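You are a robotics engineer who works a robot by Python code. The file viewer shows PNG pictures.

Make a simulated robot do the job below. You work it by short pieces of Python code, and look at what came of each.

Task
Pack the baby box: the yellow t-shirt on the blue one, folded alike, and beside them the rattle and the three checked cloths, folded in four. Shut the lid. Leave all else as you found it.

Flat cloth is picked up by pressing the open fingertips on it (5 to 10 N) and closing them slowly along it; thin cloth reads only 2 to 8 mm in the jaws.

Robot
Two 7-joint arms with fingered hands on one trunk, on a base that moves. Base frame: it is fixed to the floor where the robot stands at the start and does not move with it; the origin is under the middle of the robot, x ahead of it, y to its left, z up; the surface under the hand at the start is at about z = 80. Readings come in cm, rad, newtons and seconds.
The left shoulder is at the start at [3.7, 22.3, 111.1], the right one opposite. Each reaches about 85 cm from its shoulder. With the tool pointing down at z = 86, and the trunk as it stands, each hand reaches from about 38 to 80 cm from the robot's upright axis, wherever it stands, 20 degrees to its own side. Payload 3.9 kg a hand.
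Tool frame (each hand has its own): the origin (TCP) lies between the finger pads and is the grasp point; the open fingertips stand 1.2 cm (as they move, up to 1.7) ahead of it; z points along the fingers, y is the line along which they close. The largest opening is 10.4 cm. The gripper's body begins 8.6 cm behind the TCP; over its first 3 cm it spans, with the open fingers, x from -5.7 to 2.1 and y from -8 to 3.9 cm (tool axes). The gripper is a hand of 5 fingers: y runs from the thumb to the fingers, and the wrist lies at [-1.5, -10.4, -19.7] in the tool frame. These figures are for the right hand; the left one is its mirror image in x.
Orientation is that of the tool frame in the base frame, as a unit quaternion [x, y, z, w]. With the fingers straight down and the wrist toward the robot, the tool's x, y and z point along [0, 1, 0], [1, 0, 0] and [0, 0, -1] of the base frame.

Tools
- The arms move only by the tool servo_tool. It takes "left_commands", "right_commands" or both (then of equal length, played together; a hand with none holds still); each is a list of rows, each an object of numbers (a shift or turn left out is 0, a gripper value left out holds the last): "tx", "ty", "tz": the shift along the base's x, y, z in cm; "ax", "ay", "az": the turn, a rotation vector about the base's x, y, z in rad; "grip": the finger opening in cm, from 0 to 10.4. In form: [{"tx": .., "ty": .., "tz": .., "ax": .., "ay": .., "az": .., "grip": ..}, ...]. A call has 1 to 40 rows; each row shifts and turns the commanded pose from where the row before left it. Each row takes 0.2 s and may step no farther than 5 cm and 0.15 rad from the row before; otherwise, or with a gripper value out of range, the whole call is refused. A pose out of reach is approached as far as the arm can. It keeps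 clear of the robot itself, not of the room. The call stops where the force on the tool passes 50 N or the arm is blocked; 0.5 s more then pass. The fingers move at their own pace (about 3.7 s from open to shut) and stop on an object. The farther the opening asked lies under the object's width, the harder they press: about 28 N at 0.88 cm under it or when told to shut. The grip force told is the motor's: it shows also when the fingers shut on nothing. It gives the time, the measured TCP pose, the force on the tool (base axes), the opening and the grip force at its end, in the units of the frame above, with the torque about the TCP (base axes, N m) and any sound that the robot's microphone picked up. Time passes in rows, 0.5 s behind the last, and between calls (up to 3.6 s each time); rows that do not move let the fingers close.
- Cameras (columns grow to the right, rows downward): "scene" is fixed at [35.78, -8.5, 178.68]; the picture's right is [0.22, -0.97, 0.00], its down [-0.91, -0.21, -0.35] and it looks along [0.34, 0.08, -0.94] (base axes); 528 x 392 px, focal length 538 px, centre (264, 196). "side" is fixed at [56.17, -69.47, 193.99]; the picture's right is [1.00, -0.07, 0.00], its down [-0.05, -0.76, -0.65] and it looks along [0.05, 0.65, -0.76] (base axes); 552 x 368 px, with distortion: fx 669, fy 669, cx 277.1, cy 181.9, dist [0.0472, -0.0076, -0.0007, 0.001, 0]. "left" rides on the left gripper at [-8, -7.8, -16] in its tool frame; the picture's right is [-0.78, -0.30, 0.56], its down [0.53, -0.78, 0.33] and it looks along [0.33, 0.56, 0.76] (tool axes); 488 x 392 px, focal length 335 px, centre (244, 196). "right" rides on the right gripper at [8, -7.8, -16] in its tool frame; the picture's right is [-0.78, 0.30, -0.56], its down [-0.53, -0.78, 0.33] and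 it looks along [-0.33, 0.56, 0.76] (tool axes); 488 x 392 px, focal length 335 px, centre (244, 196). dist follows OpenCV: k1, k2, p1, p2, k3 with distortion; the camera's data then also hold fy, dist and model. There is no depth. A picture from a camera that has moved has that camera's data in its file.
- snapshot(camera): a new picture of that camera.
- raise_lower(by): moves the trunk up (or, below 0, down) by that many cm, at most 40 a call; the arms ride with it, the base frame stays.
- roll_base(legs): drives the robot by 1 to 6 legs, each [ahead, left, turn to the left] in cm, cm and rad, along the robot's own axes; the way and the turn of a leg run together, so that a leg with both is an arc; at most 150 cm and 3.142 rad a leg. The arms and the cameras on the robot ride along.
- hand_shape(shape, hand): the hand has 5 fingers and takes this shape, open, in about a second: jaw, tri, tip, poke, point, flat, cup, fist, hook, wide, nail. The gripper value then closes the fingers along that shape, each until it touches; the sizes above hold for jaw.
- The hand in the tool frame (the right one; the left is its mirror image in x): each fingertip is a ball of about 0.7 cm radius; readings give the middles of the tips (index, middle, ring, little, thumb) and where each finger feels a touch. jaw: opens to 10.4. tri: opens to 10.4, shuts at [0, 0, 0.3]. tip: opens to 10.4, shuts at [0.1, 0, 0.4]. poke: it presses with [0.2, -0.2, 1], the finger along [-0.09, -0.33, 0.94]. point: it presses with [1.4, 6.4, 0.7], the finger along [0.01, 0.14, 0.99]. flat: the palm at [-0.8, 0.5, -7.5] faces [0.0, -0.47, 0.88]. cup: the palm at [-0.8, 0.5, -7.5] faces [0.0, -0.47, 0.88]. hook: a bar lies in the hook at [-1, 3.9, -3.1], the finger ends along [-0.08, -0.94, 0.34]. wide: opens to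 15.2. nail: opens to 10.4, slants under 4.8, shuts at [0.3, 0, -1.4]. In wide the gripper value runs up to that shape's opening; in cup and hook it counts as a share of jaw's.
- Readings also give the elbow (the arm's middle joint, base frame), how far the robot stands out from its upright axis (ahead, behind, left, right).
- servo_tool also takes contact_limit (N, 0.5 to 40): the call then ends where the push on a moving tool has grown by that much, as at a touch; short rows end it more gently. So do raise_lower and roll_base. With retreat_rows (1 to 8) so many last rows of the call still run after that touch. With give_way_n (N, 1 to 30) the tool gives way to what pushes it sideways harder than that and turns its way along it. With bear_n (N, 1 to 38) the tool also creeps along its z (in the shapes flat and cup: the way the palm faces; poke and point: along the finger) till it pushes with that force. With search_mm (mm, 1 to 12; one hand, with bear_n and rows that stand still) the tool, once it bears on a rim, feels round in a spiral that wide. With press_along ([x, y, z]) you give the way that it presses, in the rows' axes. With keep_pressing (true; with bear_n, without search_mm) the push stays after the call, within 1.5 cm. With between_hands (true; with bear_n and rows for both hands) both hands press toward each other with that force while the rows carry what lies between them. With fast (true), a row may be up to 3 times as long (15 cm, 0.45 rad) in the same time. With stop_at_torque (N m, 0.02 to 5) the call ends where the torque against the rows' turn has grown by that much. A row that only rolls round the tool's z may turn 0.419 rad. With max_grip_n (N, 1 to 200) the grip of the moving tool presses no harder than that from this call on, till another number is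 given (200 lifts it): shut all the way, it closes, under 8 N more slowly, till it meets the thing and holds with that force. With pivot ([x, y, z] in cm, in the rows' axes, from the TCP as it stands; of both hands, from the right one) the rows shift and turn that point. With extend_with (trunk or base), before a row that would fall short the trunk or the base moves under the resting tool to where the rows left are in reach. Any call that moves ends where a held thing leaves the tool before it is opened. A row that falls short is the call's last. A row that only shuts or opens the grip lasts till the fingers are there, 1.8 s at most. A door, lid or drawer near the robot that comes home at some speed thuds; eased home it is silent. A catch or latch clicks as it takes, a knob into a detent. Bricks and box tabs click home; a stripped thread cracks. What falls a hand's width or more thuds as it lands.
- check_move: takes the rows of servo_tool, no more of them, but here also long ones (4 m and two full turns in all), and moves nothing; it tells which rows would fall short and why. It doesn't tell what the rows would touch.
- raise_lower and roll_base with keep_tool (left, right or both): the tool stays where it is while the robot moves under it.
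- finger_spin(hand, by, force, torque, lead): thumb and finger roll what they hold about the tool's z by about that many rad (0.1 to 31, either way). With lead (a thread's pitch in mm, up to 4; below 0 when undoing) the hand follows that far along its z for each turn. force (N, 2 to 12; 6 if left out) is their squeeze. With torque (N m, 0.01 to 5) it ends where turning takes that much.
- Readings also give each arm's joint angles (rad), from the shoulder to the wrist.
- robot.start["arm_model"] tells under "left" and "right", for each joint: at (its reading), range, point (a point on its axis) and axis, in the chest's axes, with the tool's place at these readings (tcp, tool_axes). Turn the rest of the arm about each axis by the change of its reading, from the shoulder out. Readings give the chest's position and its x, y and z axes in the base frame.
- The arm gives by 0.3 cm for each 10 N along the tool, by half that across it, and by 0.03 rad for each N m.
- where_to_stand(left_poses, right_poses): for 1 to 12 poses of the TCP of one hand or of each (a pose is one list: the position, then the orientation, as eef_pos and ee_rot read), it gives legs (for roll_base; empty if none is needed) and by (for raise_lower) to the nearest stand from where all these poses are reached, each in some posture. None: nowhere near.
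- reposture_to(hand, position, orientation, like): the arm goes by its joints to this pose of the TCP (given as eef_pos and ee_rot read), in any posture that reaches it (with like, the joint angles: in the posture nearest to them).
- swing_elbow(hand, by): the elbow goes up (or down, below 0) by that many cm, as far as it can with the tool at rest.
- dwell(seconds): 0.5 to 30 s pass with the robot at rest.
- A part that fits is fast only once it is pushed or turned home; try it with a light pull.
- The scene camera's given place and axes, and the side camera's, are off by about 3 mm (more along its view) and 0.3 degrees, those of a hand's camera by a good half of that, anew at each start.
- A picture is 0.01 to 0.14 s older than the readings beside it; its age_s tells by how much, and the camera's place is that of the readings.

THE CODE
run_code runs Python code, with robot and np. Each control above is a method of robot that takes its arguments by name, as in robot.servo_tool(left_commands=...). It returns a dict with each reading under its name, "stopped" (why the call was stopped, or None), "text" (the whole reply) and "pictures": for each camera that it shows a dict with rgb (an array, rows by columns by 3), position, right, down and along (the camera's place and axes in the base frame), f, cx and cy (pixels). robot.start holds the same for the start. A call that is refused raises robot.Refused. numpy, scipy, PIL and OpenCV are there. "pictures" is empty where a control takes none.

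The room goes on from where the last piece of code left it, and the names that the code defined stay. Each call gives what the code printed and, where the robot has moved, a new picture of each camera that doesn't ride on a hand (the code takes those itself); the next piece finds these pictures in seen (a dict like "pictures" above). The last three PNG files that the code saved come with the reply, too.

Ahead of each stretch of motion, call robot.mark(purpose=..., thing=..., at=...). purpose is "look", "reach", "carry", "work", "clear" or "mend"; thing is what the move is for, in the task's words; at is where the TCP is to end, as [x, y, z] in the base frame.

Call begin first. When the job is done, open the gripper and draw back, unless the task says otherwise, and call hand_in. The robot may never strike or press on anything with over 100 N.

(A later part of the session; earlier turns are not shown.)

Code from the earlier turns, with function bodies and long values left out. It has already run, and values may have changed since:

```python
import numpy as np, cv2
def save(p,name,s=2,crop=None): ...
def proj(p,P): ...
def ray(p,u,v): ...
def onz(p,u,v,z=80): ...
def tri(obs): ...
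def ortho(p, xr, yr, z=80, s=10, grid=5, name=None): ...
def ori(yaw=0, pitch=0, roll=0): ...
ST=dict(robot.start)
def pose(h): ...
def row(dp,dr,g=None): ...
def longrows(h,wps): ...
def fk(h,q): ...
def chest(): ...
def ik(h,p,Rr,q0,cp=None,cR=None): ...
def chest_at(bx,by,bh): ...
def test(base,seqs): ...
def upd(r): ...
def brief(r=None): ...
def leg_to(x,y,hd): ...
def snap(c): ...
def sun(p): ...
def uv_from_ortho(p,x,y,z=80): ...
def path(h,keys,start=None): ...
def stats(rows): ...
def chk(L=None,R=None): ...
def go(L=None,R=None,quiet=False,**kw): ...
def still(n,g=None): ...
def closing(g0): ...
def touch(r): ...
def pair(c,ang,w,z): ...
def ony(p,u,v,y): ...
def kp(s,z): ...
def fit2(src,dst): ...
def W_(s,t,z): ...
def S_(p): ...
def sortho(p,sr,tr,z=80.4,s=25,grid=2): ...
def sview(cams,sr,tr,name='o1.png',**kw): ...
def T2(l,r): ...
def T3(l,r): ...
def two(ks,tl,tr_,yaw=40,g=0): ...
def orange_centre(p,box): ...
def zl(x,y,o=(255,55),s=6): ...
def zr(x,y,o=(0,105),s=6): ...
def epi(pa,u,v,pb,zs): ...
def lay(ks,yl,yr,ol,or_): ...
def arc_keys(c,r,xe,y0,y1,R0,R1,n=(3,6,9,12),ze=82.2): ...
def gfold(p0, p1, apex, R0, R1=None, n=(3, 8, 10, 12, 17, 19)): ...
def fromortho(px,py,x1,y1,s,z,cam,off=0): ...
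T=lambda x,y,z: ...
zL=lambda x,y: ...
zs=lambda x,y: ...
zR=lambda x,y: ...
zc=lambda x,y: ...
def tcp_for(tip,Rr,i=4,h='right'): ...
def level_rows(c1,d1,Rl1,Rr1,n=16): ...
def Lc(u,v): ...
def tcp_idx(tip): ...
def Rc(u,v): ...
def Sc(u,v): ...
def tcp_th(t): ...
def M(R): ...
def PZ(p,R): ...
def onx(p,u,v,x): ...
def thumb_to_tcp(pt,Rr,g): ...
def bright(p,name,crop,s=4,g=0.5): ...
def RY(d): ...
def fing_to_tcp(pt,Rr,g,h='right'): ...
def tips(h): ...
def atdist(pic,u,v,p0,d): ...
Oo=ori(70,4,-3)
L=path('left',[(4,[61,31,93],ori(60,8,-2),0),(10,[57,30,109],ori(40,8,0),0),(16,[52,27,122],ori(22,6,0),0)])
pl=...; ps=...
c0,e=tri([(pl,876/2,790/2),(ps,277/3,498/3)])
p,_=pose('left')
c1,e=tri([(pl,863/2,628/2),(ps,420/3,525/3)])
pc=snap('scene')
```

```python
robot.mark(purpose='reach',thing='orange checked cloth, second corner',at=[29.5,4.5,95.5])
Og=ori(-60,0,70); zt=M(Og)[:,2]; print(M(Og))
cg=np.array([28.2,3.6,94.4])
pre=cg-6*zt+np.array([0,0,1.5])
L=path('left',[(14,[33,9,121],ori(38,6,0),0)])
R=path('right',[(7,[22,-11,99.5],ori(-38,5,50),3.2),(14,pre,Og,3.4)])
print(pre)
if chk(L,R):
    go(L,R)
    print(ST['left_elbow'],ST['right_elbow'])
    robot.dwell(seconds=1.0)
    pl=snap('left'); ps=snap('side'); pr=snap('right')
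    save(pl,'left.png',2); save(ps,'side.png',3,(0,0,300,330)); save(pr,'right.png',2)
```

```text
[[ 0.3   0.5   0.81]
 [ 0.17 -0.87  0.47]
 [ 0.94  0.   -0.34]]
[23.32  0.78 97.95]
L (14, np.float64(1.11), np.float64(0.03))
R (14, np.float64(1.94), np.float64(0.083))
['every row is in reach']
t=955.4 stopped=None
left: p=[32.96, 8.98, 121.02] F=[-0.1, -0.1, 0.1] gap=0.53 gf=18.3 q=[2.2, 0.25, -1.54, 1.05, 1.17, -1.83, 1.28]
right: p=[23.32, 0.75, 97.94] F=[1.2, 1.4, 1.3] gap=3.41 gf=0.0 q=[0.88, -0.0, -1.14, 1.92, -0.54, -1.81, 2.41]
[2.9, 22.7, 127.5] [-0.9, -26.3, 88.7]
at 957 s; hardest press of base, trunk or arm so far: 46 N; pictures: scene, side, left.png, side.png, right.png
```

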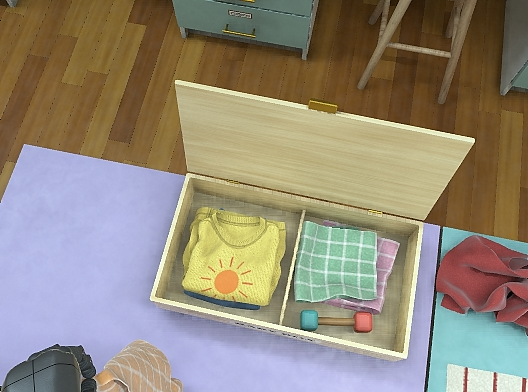

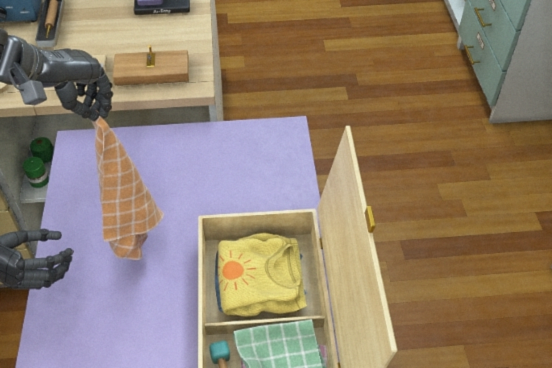

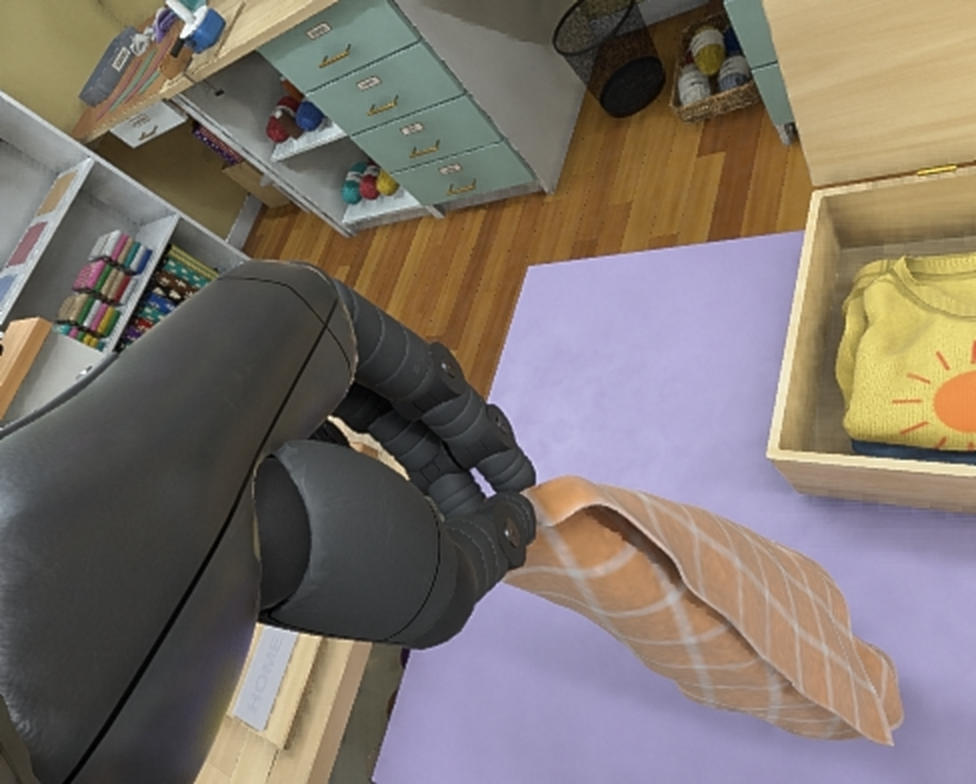

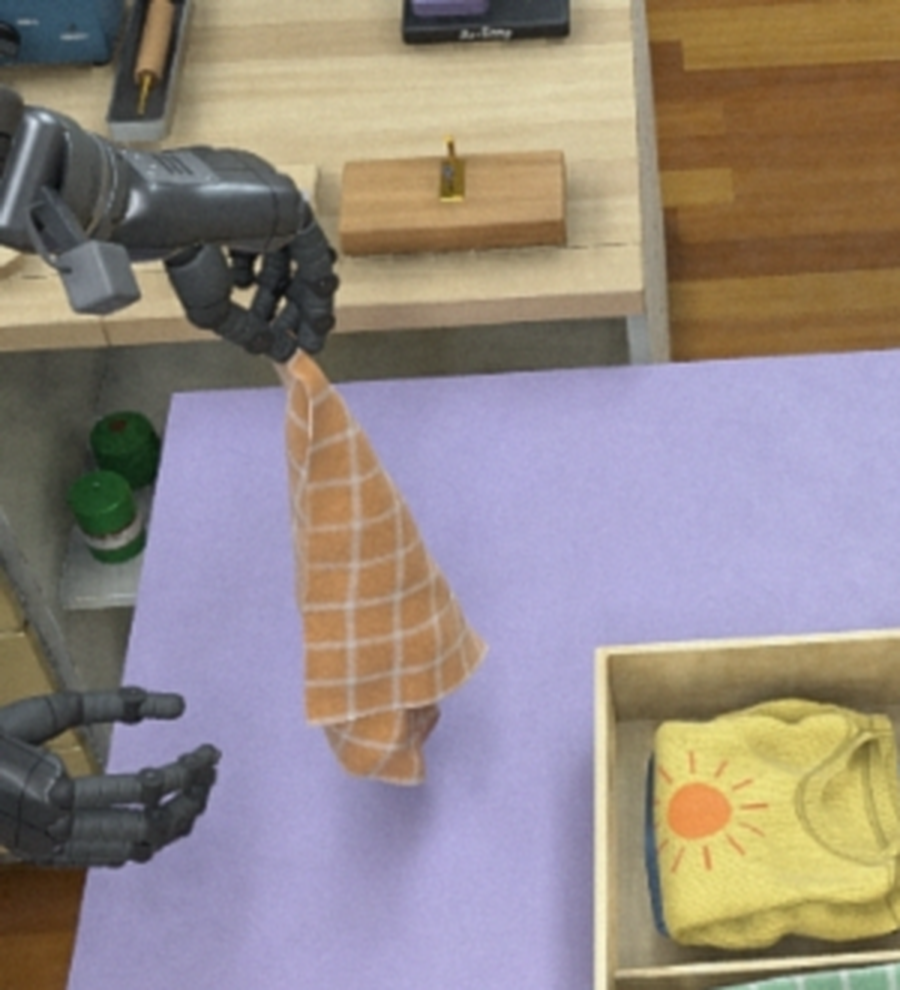

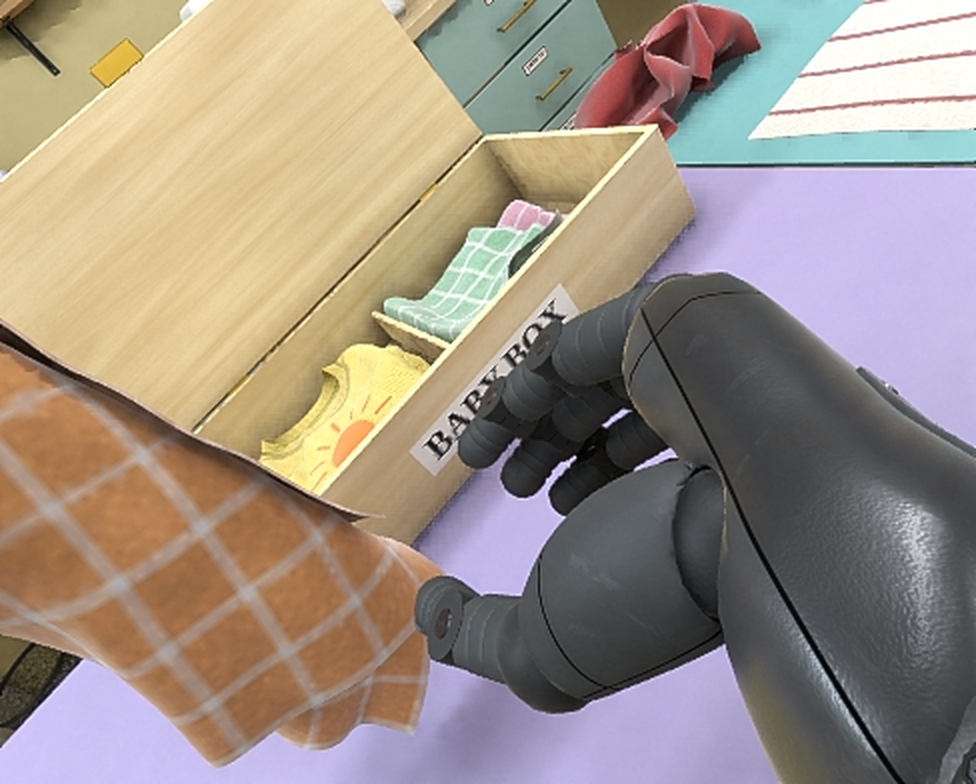

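```python
c0,e=tri([(pl,893/2,745/2),(ps,306/3,722/3),(pr,385/2,517/2)]); print(c0,e)
p,_=pose('left'); print(np.linalg.norm(c0-p))
save(pl,'left.png',6,(360,280,470,392)); save(ps,'side.png',8,(90,190,170,270)); bright(pr,'right.png',(90,200,230,300),7,0.8)
pl2=snap('left'); print(np.abs(pl2['rgb'].astype(int)-pl['rgb']).mean())
```

```text
[29.91  2.76 95.74] [array([-2.2,  2.7]), array([1.2, 1.3]), array([-2. , -1.5])]
26.210528600245553
8.592591237314599
at 960 s; hardest press of base, trunk or arm so far: 46 N; pictures: left.png, side.png, right.png
```

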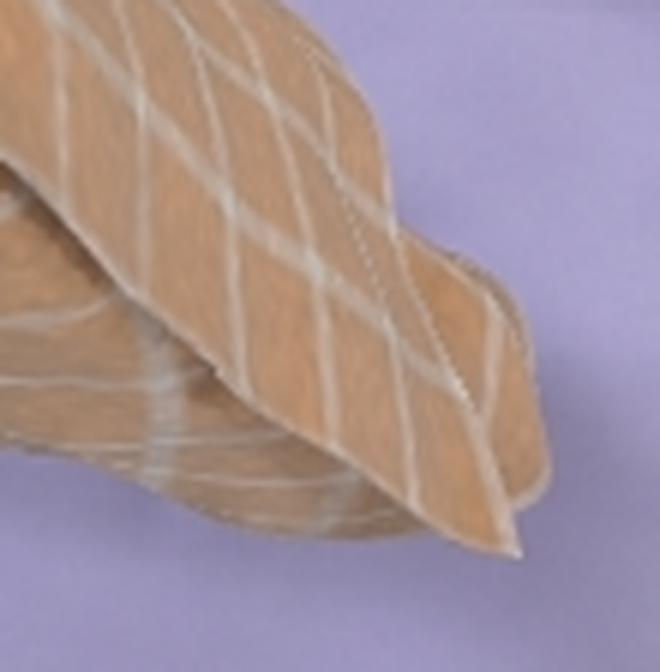

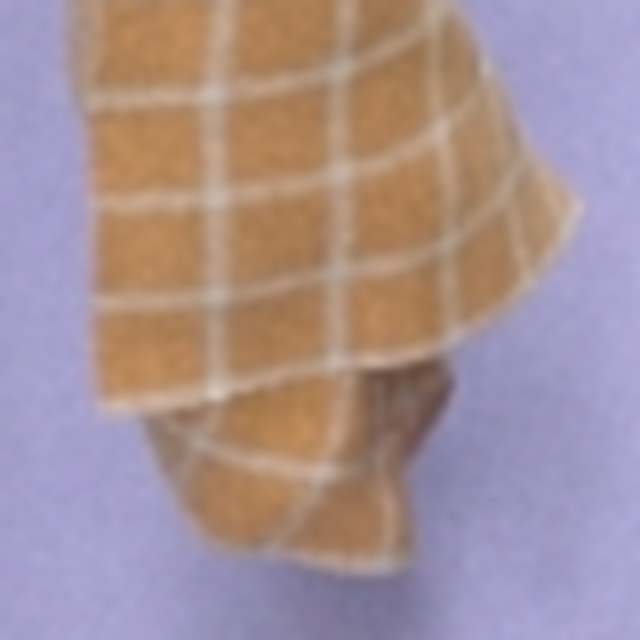

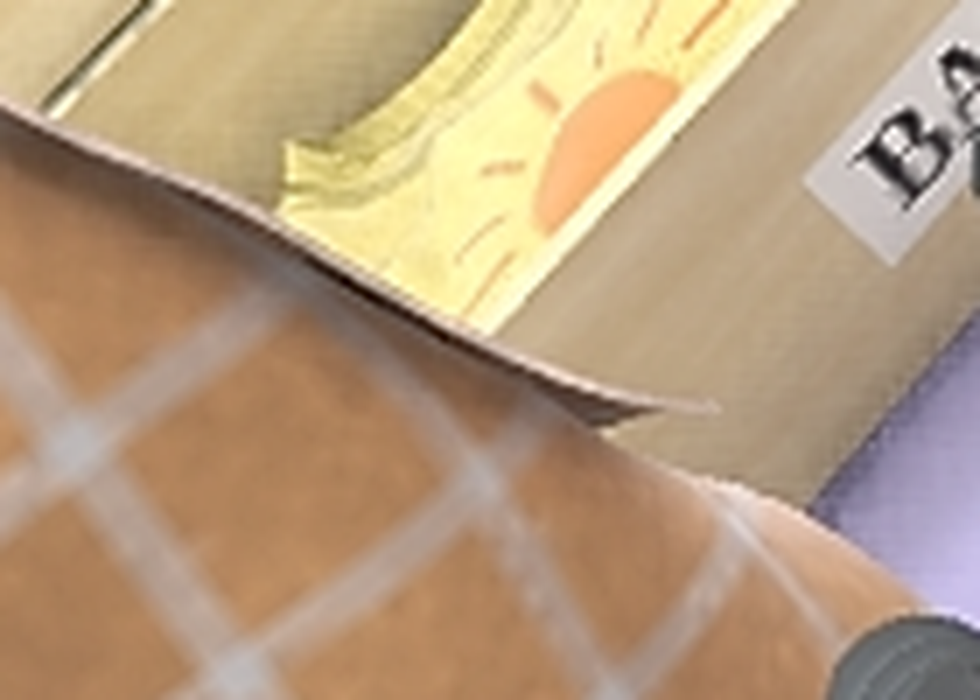

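```python
pl2=snap('left'); ps2=snap('side'); pr2=snap('right')
save(pl2,'left.png',6,(360,280,470,392)); bright(pr2,'right.png',(90,200,230,300),7,0.8)
c0,e=tri([(pl,446.7,372.5),(ps,102.25,241.5),(pr,90+718/7,200+408/7)]); print(c0,e)
c11,e=tri([(pl,425.8,334.2),(ps,117.1,227.1)]); print(c11,e)
c10,e=tri([(pl,360+413/6,280+505/6),(ps,90+96/8,190+303/8)]); print(c10,e)
c01,e=tri([(pl,360+462/6,280+392/6),(ps,90+217/8,190+392/8)]); print(c01,e)
c00,e=tri([(pl,446.7,372.5),(ps,102.25,241.5)]); print(c00,e)
print('other corner',atdist(pr,110,383,pose('left')[0],28.5))
```

```text
[29.94  2.72 95.67] [array([-1.8,  2.5]), array([1.2, 0.9]), array([-1.3, -1.3])]
[32.82  4.18 98.15] [array([0.8, 1.7]), array([ 0.8, -0.5])]
[30.35  3.52 98.97] [array([0.4, 1.2]), array([ 0.5, -0.3])]
[32.3   3.67 95.24] [array([0.4, 1.1]), array([ 0.5, -0.3])]
[30.07  2.42 96.45] [array([0.7, 1.9]), array([ 0.9, -0.4])]
other corner [30.6 13.8 93. ]
at 960 s; hardest press of base, trunk or arm so far: 46 N; pictures: left.png, right.png
```

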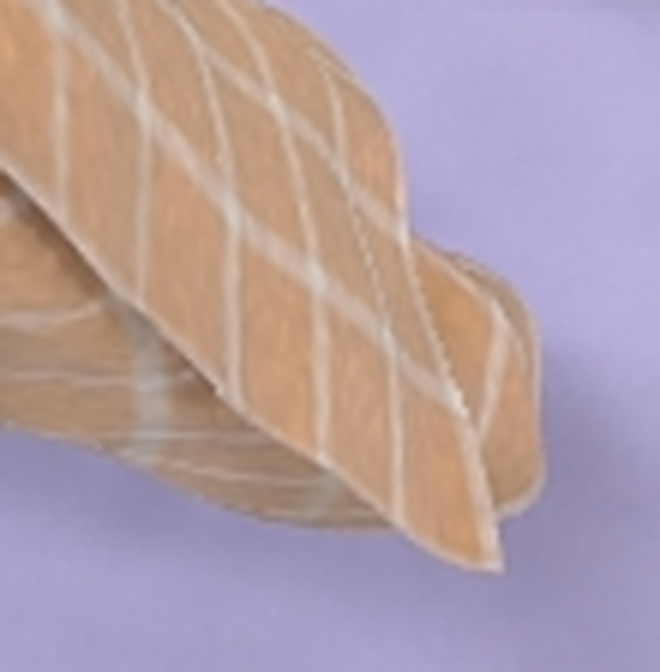

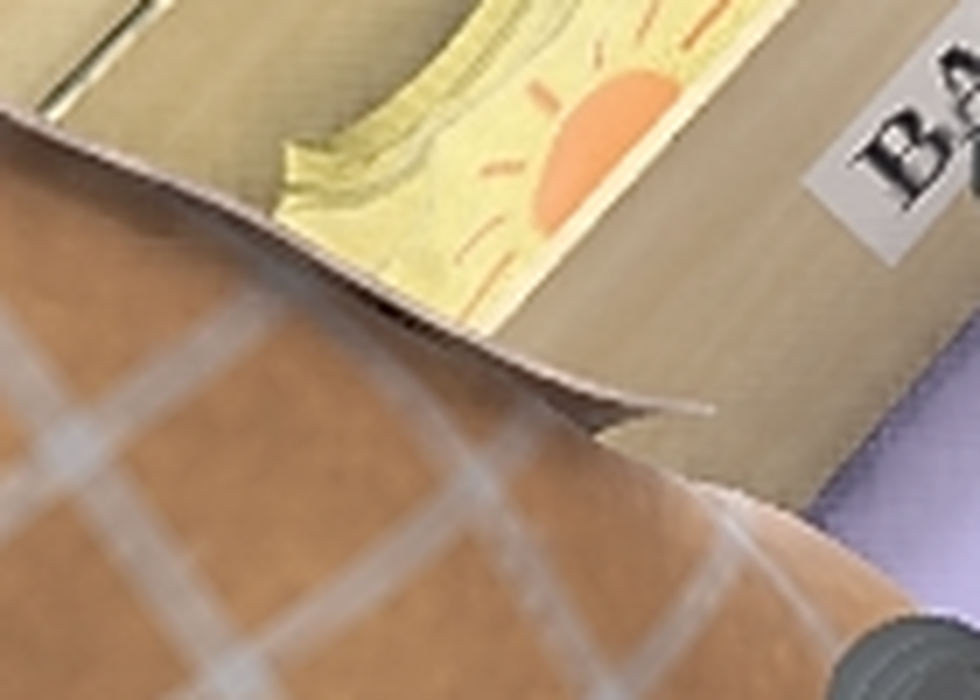

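```python
tgt=np.array([31.45,3.75,97.2]); Og=ori(-62,0,72)
R=path('right',[(4,tgt-3.5*M(Og)[:,2],Og,3.4),(8,tgt,Og,3.2)])
if chk(None,R):
    go(None,R,quiet=True)
    pr=snap('right'); ps=snap('side'); pl=snap('left')
    save(pr,'right.png',2); save(ps,'side.png',6,(50,170,190,290)); save(pl,'left.png',4,(300,220,488,392))
```

```text
R (8, np.float64(1.58), np.float64(0.013))
['every row is in reach']
at 963 s; hardest press of base, trunk or arm so far: 46 N; pictures: scene, side, right.png, side.png, left.png
```

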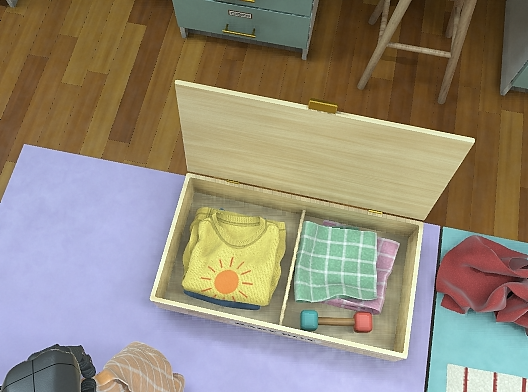

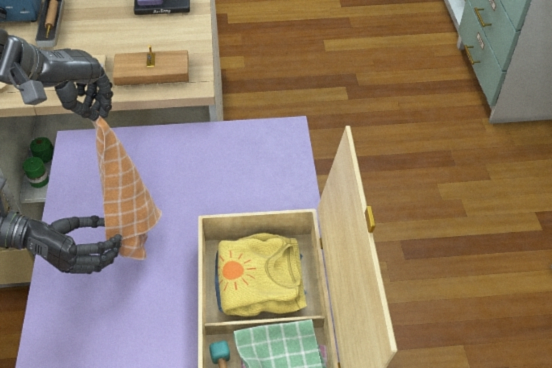

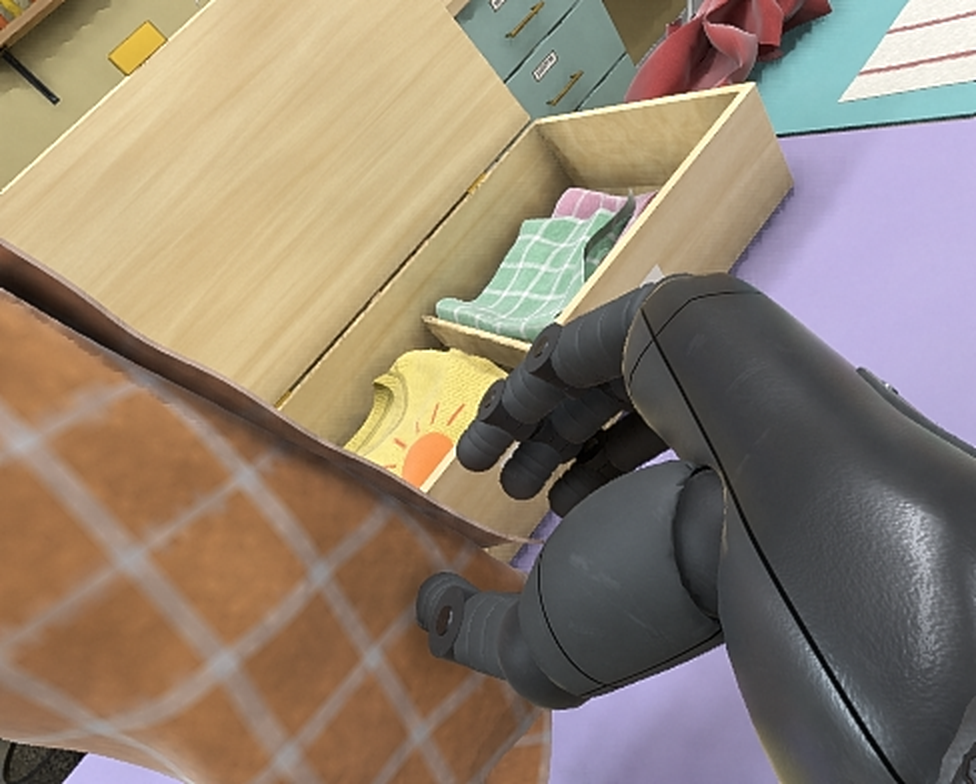

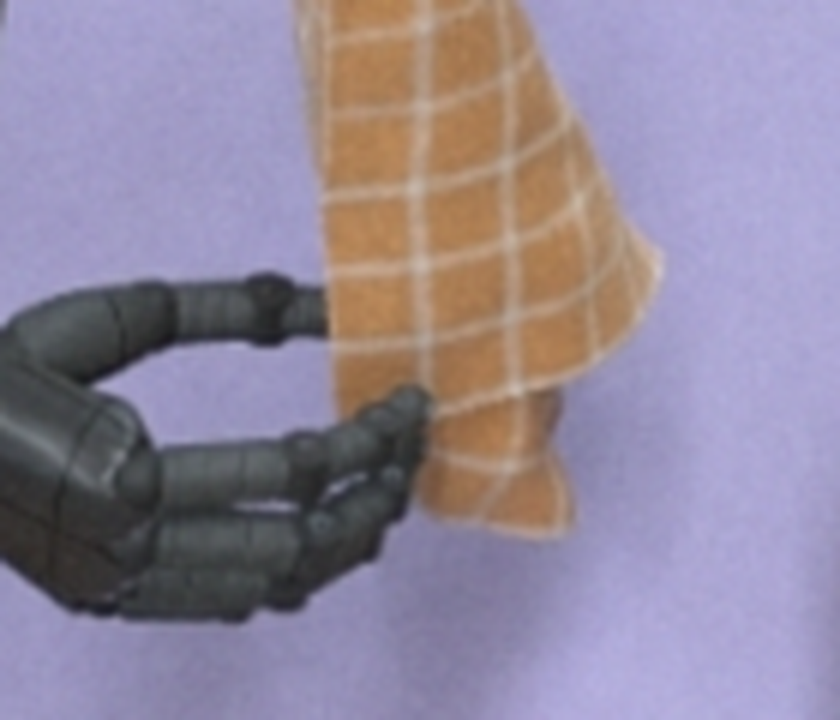

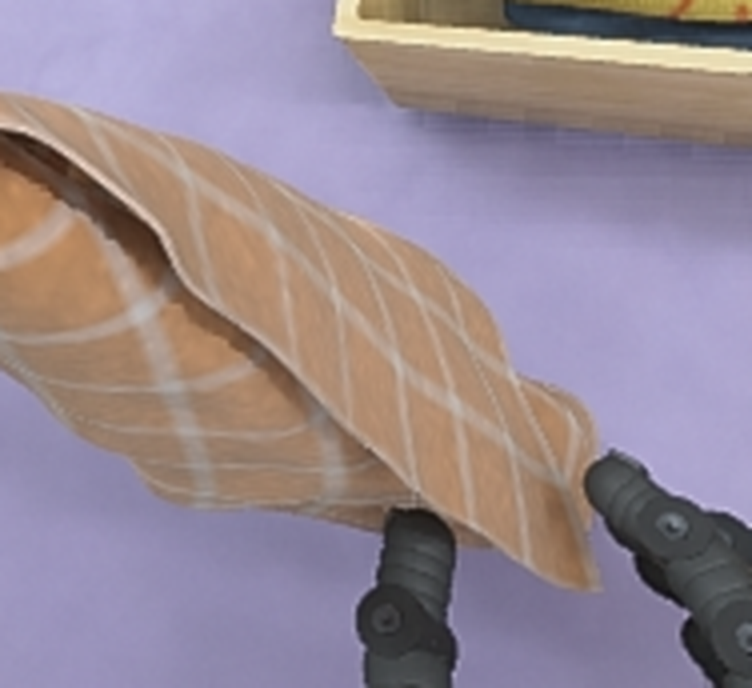

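```python
go(None,closing(3.2),max_grip_n=18)
print(np.linalg.norm(pose('left')[0]-pose('right')[0]))
robot.mark(purpose='work',thing='orange checked cloth, spreading it',at=[35,-6.8,113])
LR=level_rows([35,5.5,113],24.6,ori(-10,0,0),ori(8,0,0),18)
L,R=LR
if chk(L,R):
    go(L,R)
    pr=snap('right'); ps=snap('side'); pl=snap('left')
    save(pr,'right.png',2); save(ps,'side.png',3,(0,30,300,368)); save(pl,'left.png',2)
```

```text
t=966.2 stopped=None
left: p=[32.96, 9.0, 121.03] F=[-0.3, -0.3, -0.3] gap=0.53 gf=18.5 q=[2.2, 0.26, -1.54, 1.05, 1.17, -1.83, 1.28]
right: p=[31.46, 3.69, 97.21] F=[0.8, 1.1, 0.8] gap=0.66 gf=17.9 q=[1.12, -0.04, -1.25, 1.56, -0.35, -1.68, 2.69]
24.450736185235822
L (18, np.float64(0.93), np.float64(0.058))
R (18, np.float64(1.42), np.float64(0.117))
['every row is in reach']
t=970.7 stopped=None
left: p=[34.98, 17.74, 113.0] F=[-0.2, -0.3, 0.4] gap=0.53 gf=18.3 q=[1.97, 0.64, -1.37, 1.2, 1.42, -1.42, 0.39]
right: p=[34.93, -6.74, 113.03] F=[1.4, 1.4, 0.7] gap=0.33 gf=17.7 q=[1.85, 0.11, -1.09, 1.03, 1.02, -1.6, 0.68]
at 971 s; hardest press of base, trunk or arm so far: 46 N; pictures: scene, side, right.png, side.png, left.png
```

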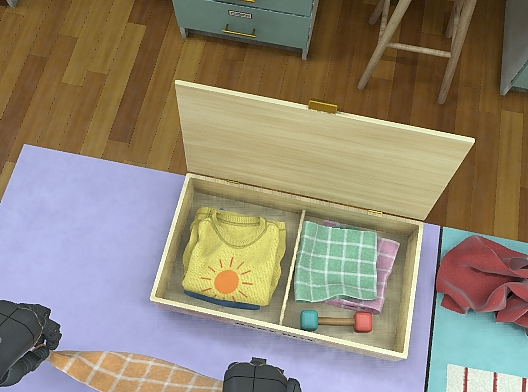

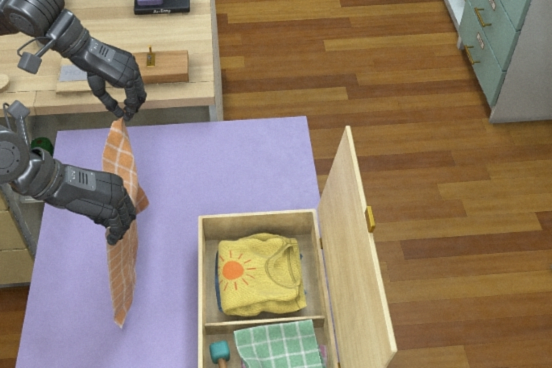

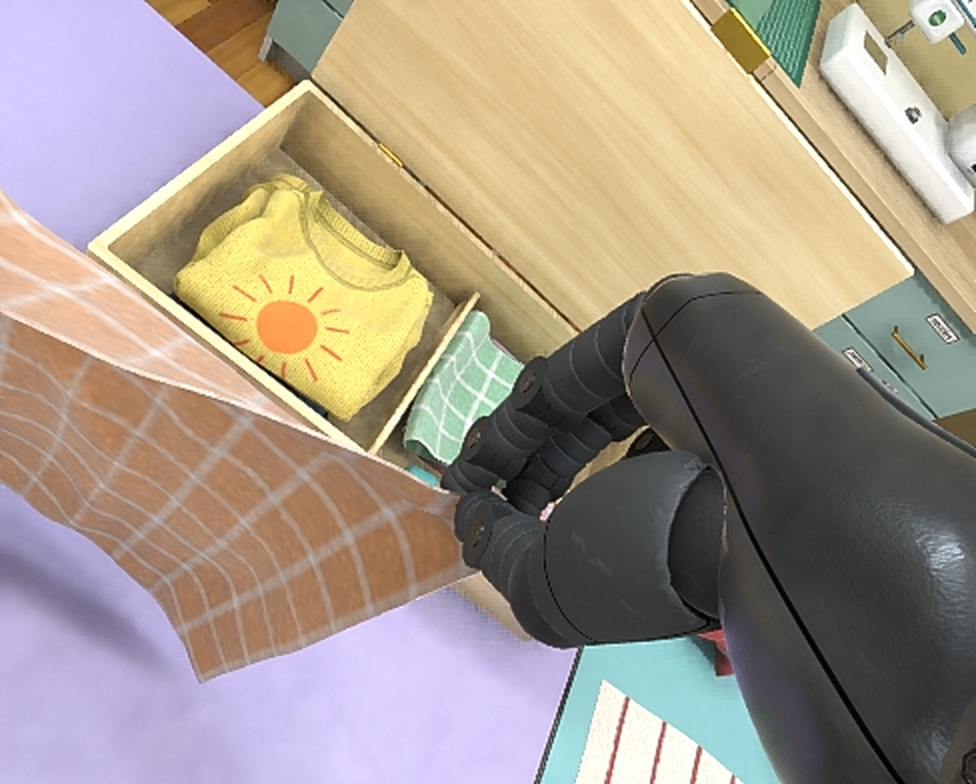

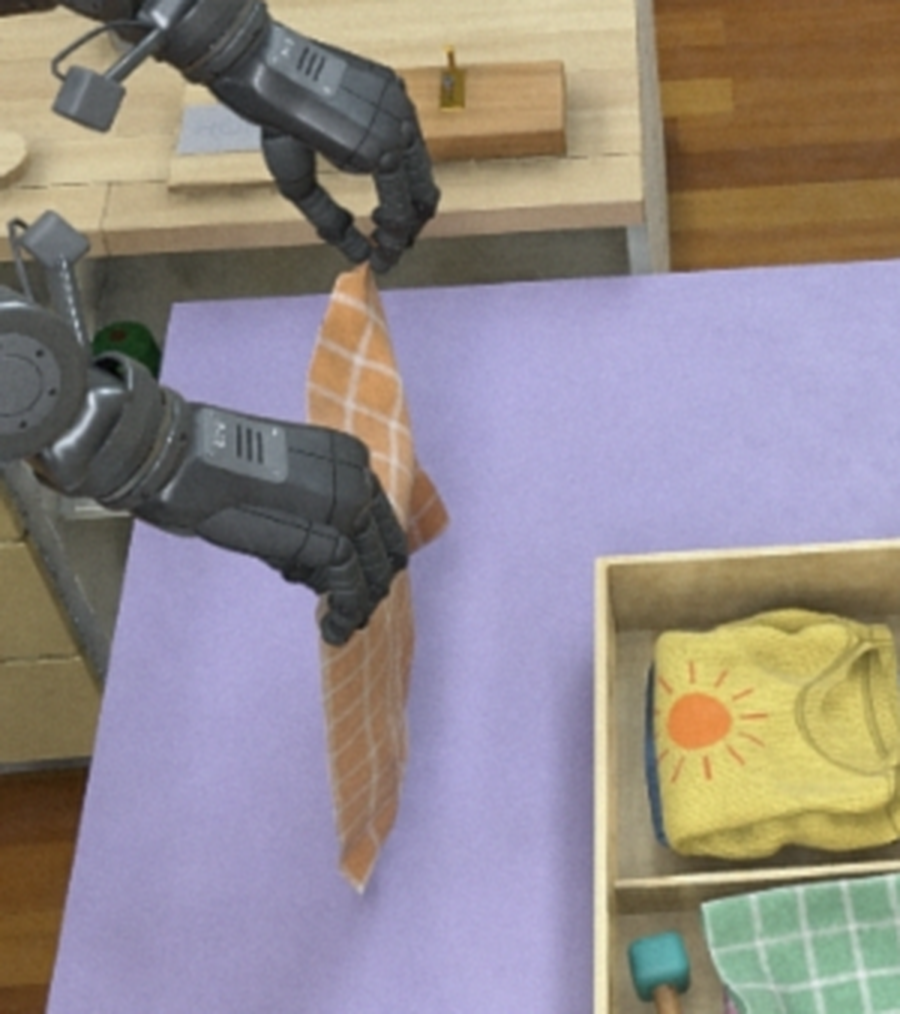

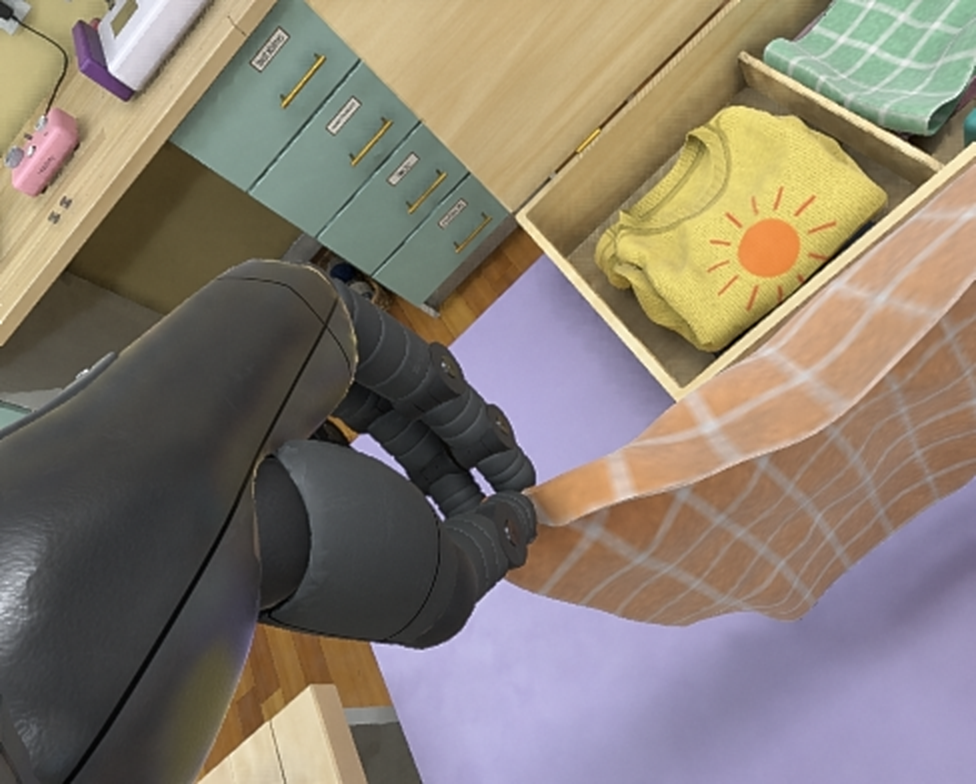

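```python
robot.mark(purpose='work',thing='orange checked cloth, laying it out',at=[18.5,-7.2,93.5])
OL=ori(-8,0,0); OR=ori(6,0,0)
L=path('left',[(6,[39.5,18.2,110.3],OL,0)]); R=path('right',[(6,[39.5,-7.2,110.3],OR,0)])
if chk(L,R):
    go(L,R)
    pr=snap('right'); ps=snap('side'); pl=snap('left')
    save(pr,'right.png',2); save(ps,'side.png',3,(0,30,300,368)); save(pl,'left.png',2)
```

```text
L (6, np.float64(0.88), np.float64(0.005))
R (6, np.float64(0.89), np.float64(0.005))
['every row is in reach']
t=973.0 stopped=None
left: p=[39.51, 18.2, 110.33] F=[-0.1, -0.6, 0.3] gap=0.53 gf=18.4 q=[1.93, 0.55, -1.41, 1.0, 1.4, -1.32, 0.31]
right: p=[39.51, -7.22, 110.35] F=[1.1, 1.7, 0.7] gap=0.33 gf=17.6 q=[1.84, 0.03, -1.11, 0.78, 0.98, -1.48, 0.57]
at 974 s; hardest press of base, trunk or arm so far: 46 N; pictures: scene, side, right.png, side.png, left.png
```

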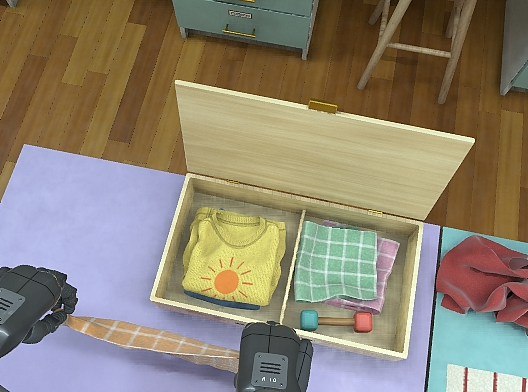

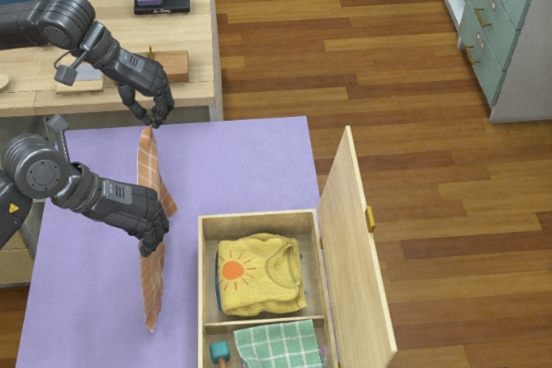

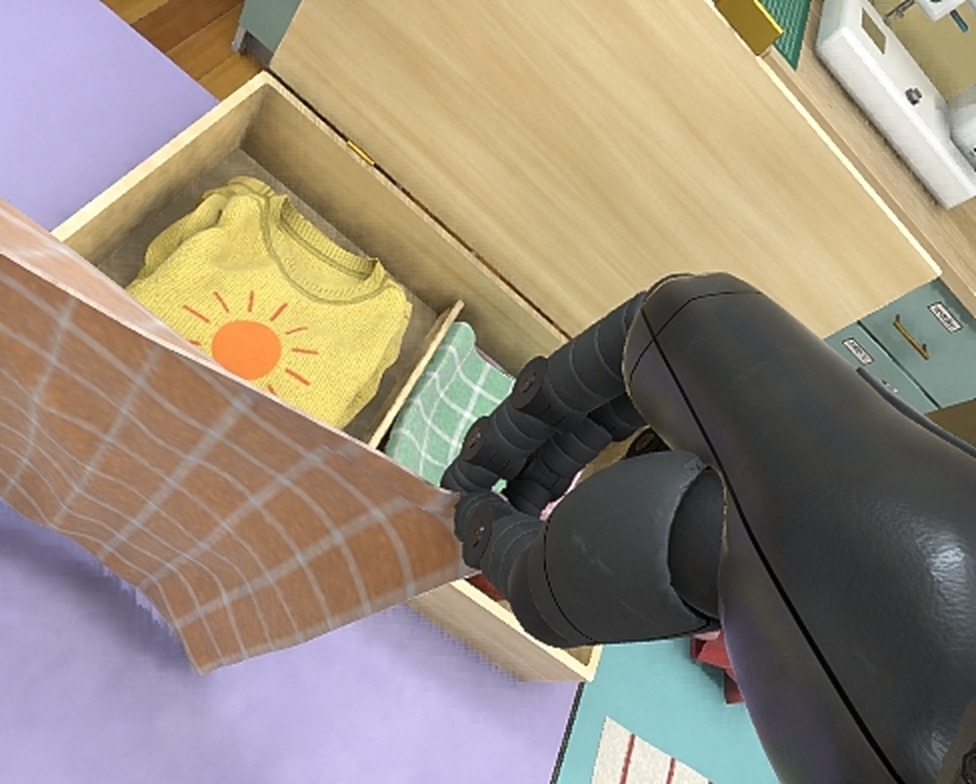

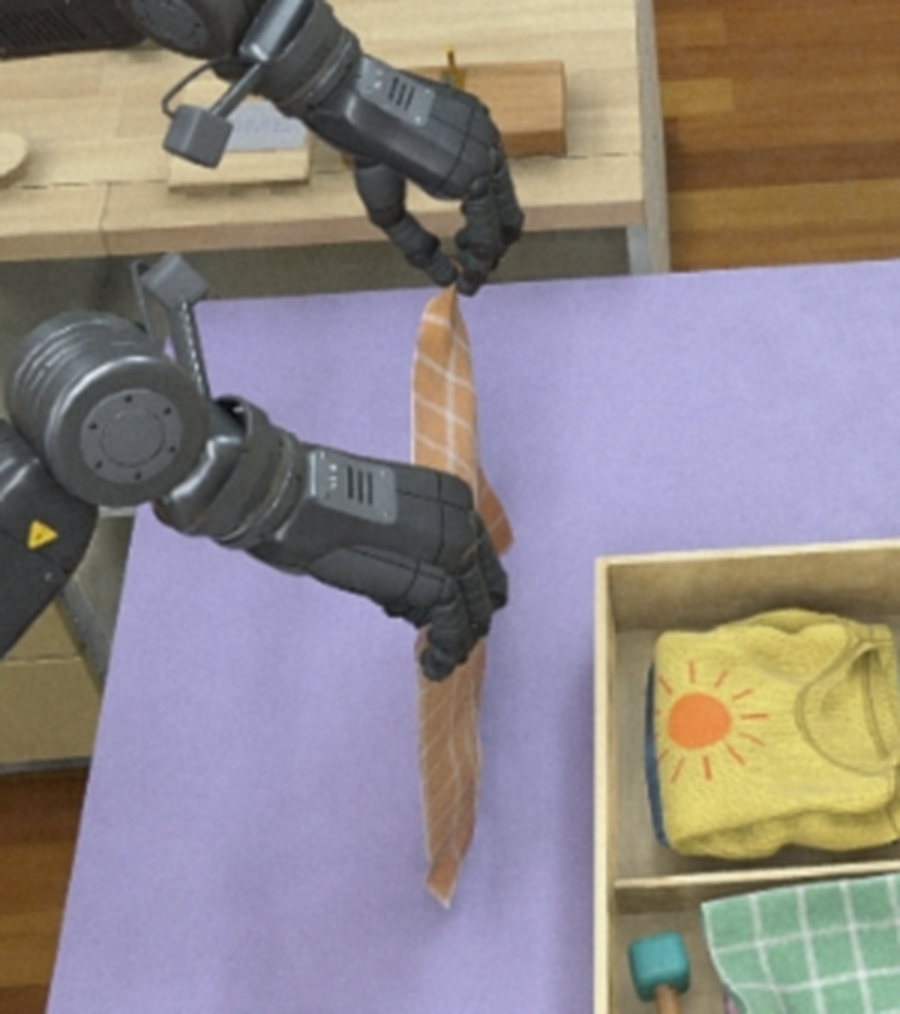

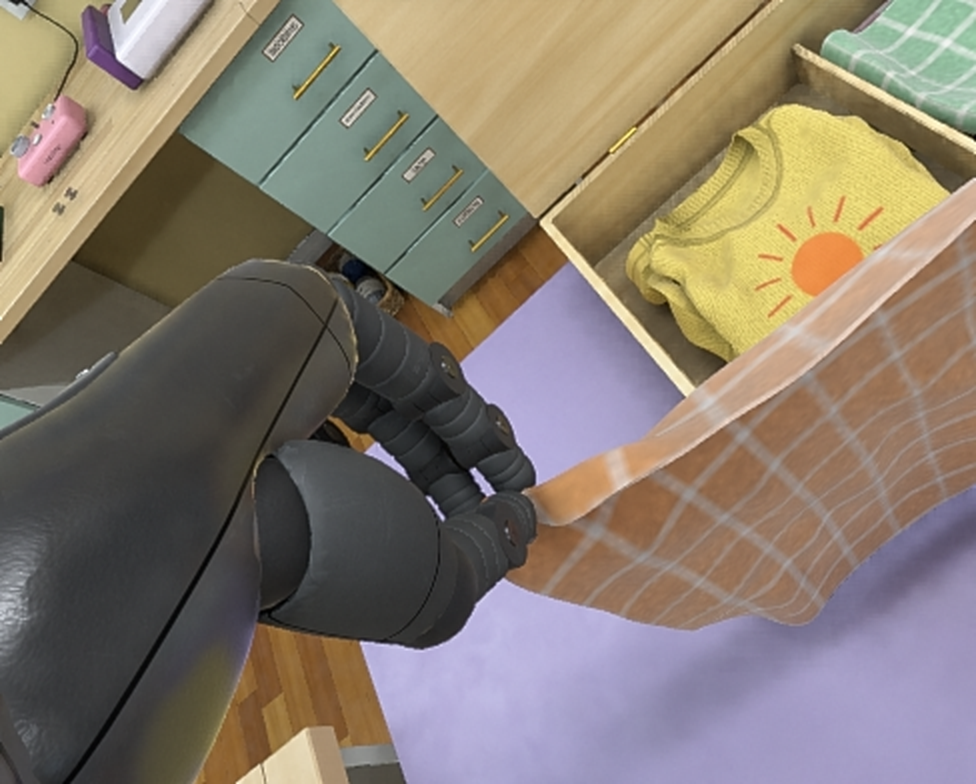

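```python
ks=[(2,39.3,108.4,0),(5,36,106.3,3),(12,25.5,101,8),(17,19.5,96,8),(19,18.7,93.5,6)]
L=path('left',[(i,[x,18.4,z],ori(-8,pt,0),0) for i,x,z,pt in ks]); R=path('right',[(i,[x,-7.4,z],ori(6,pt,0),0) for i,x,z,pt in ks])
if chk(L,R):
    go(L,R)
    print(ST['left_elbow'],ST['right_elbow'])
    pr=snap('right'); ps=snap('side'); pl=snap('left'); pc=snap('scene')
    save(pr,'right.png',2); save(pl,'left.png',2); o=ortho(ps,(10,46),(-14,26),80.2,22,2,'o3.png')
```

```text
L (19, np.float64(1.77), np.float64(0.017))
R (19, np.float64(1.77), np.float64(0.017))
['every row is in reach']
t=979.1 stopped=None
left: p=[18.7, 18.41, 93.45] F=[0.0, -0.3, 0.1] gap=0.53 gf=18.0 q=[1.66, 1.2, -1.53, 2.22, 0.97, -1.15, 1.01]
right: p=[18.73, -7.4, 93.47] F=[1.2, 1.9, 1.1] gap=0.33 gf=18.0 q=[1.43, 0.41, -1.29, 2.06, 0.71, -1.71, 1.34]
[-11.11, 46.1, 111.2] [5.4, -39.7, 104.6]
at 980 s; hardest press of base, trunk or arm so far: 46 N; pictures: scene, side, right.png, left.png, o3.png
```

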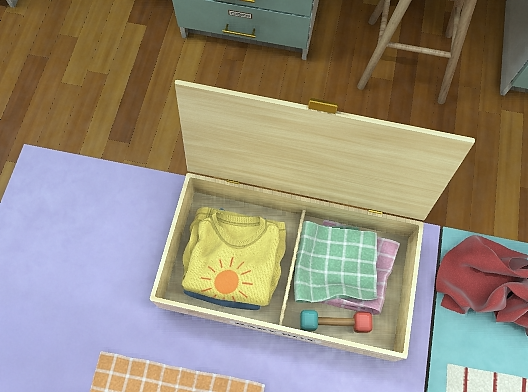

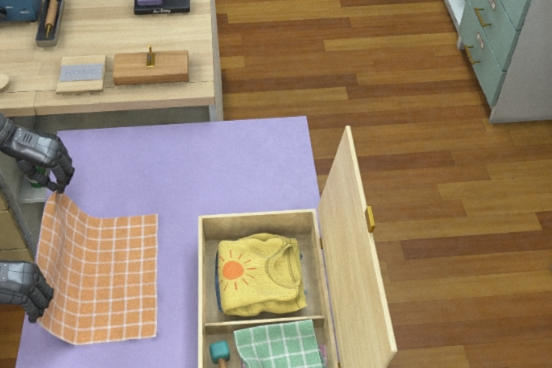

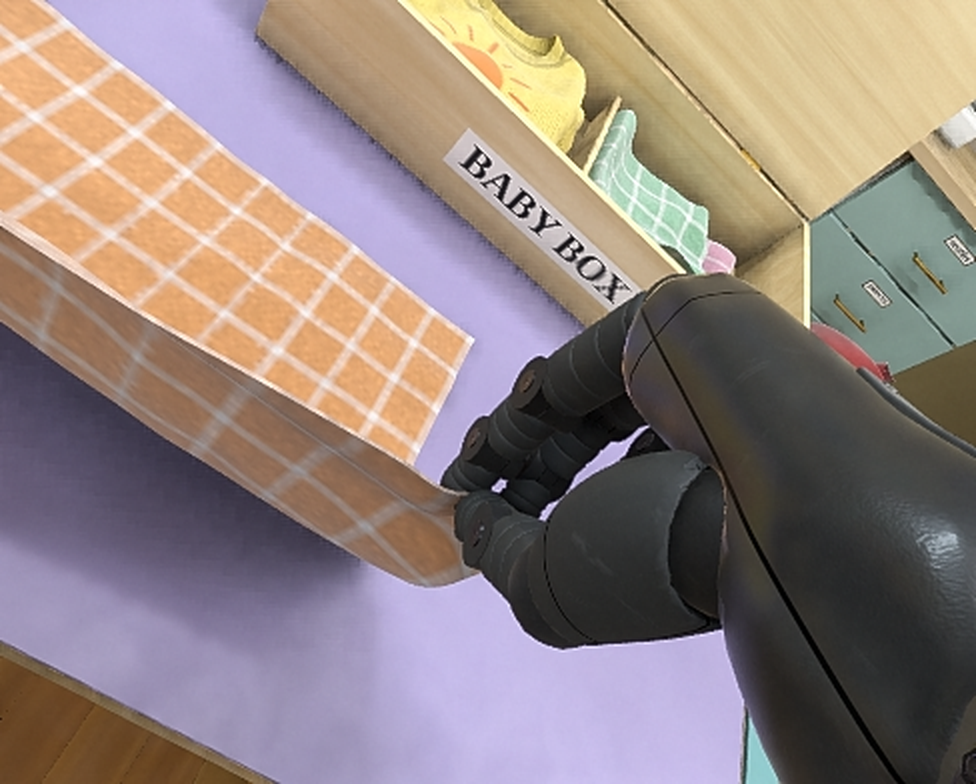

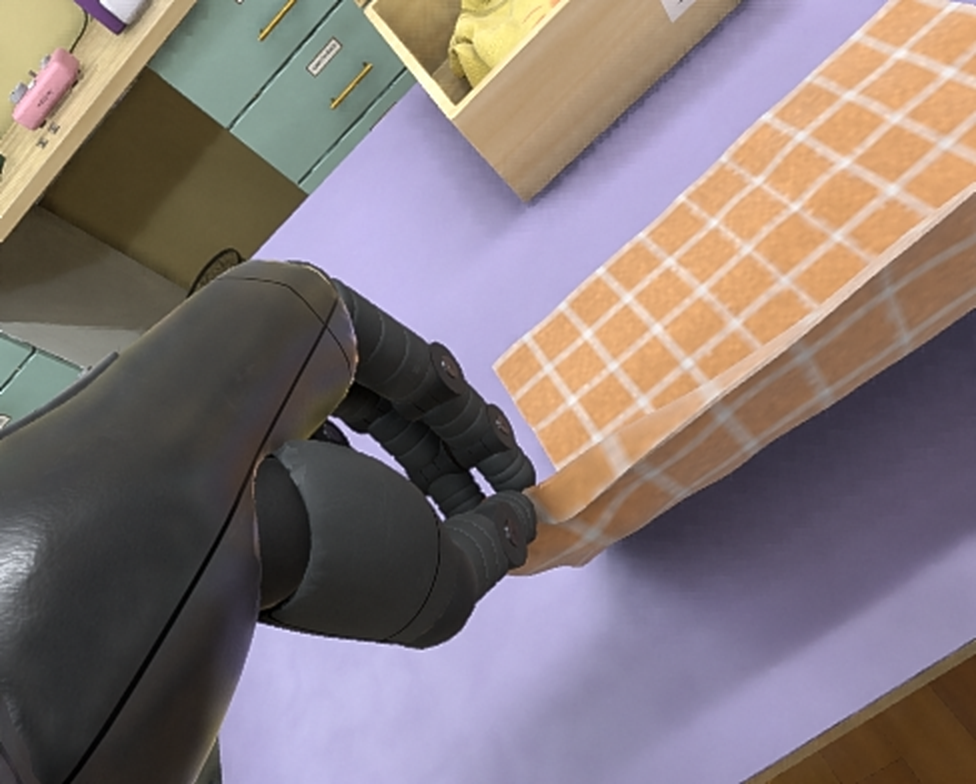

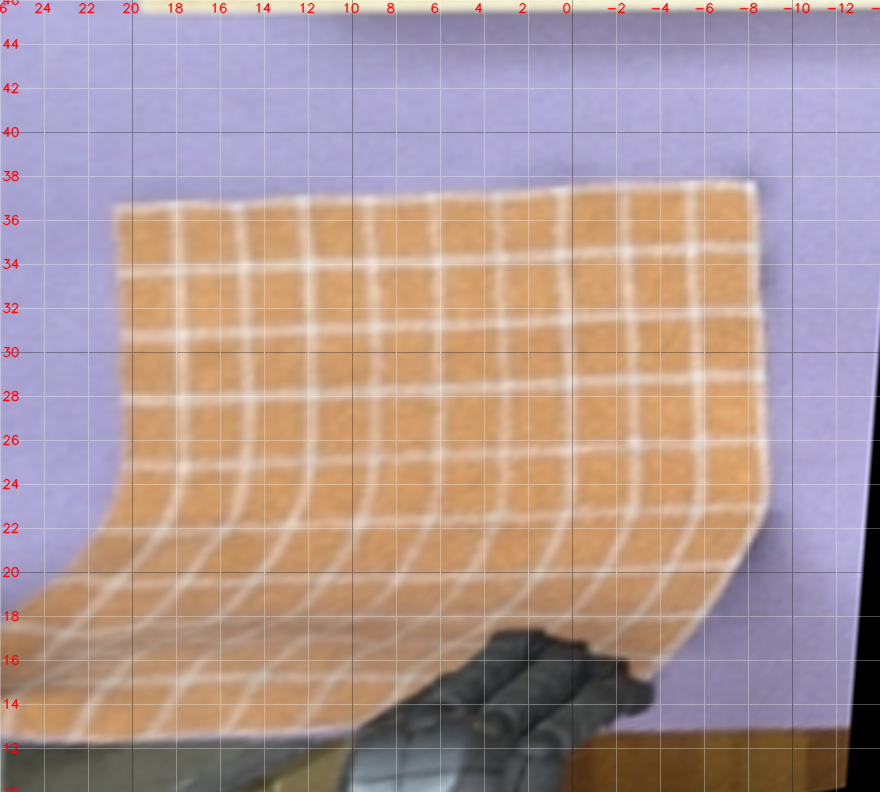

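```python
robot.mark(purpose='work',thing='orange checked cloth, first fold',at=[34.7,-6.7,82.2])
ks=[(3,-1.3,92.3,0,0.1),(12,9.0,84.6,-15,0.6)]
L=path('left',[(i,[22.0+x,18.4+dy,z],ori(-7,pt,0),0) for i,x,z,pt,dy in ks]); R=path('right',[(i,[23.0+x,-7.4+dy,z],ori(7,pt,0),0) for i,x,z,pt,dy in ks])
if chk(L,R):
    go(L,R)
    pr=snap('right'); ps=snap('side'); pl=snap('left'); pc=snap('scene')
    save(pr,'right.png',2); save(pl,'left.png',2); o=ortho(ps,(10,46),(-14,26),80.2,22,2,'o3.png')
```

```text
L (12, np.float64(1.87), np.float64(0.035))
R (12, np.float64(1.71), np.float64(0.034))
['every row is in reach']
t=982.5 stopped=None
left: p=[30.88, 18.98, 84.63] F=[0.1, -0.7, 0.4] gap=0.53 gf=18.2 q=[1.58, 0.75, -1.58, 1.38, 1.32, -1.16, 0.56]
right: p=[31.94, -6.8, 84.61] F=[0.7, 1.3, 0.5] gap=0.35 gf=17.6 q=[1.41, 0.17, -1.27, 1.14, 0.96, -1.41, 0.8]
at 983 s; hardest press of base, trunk or arm so far: 46 N; pictures: scene, side, right.png, left.png, o3.png
```

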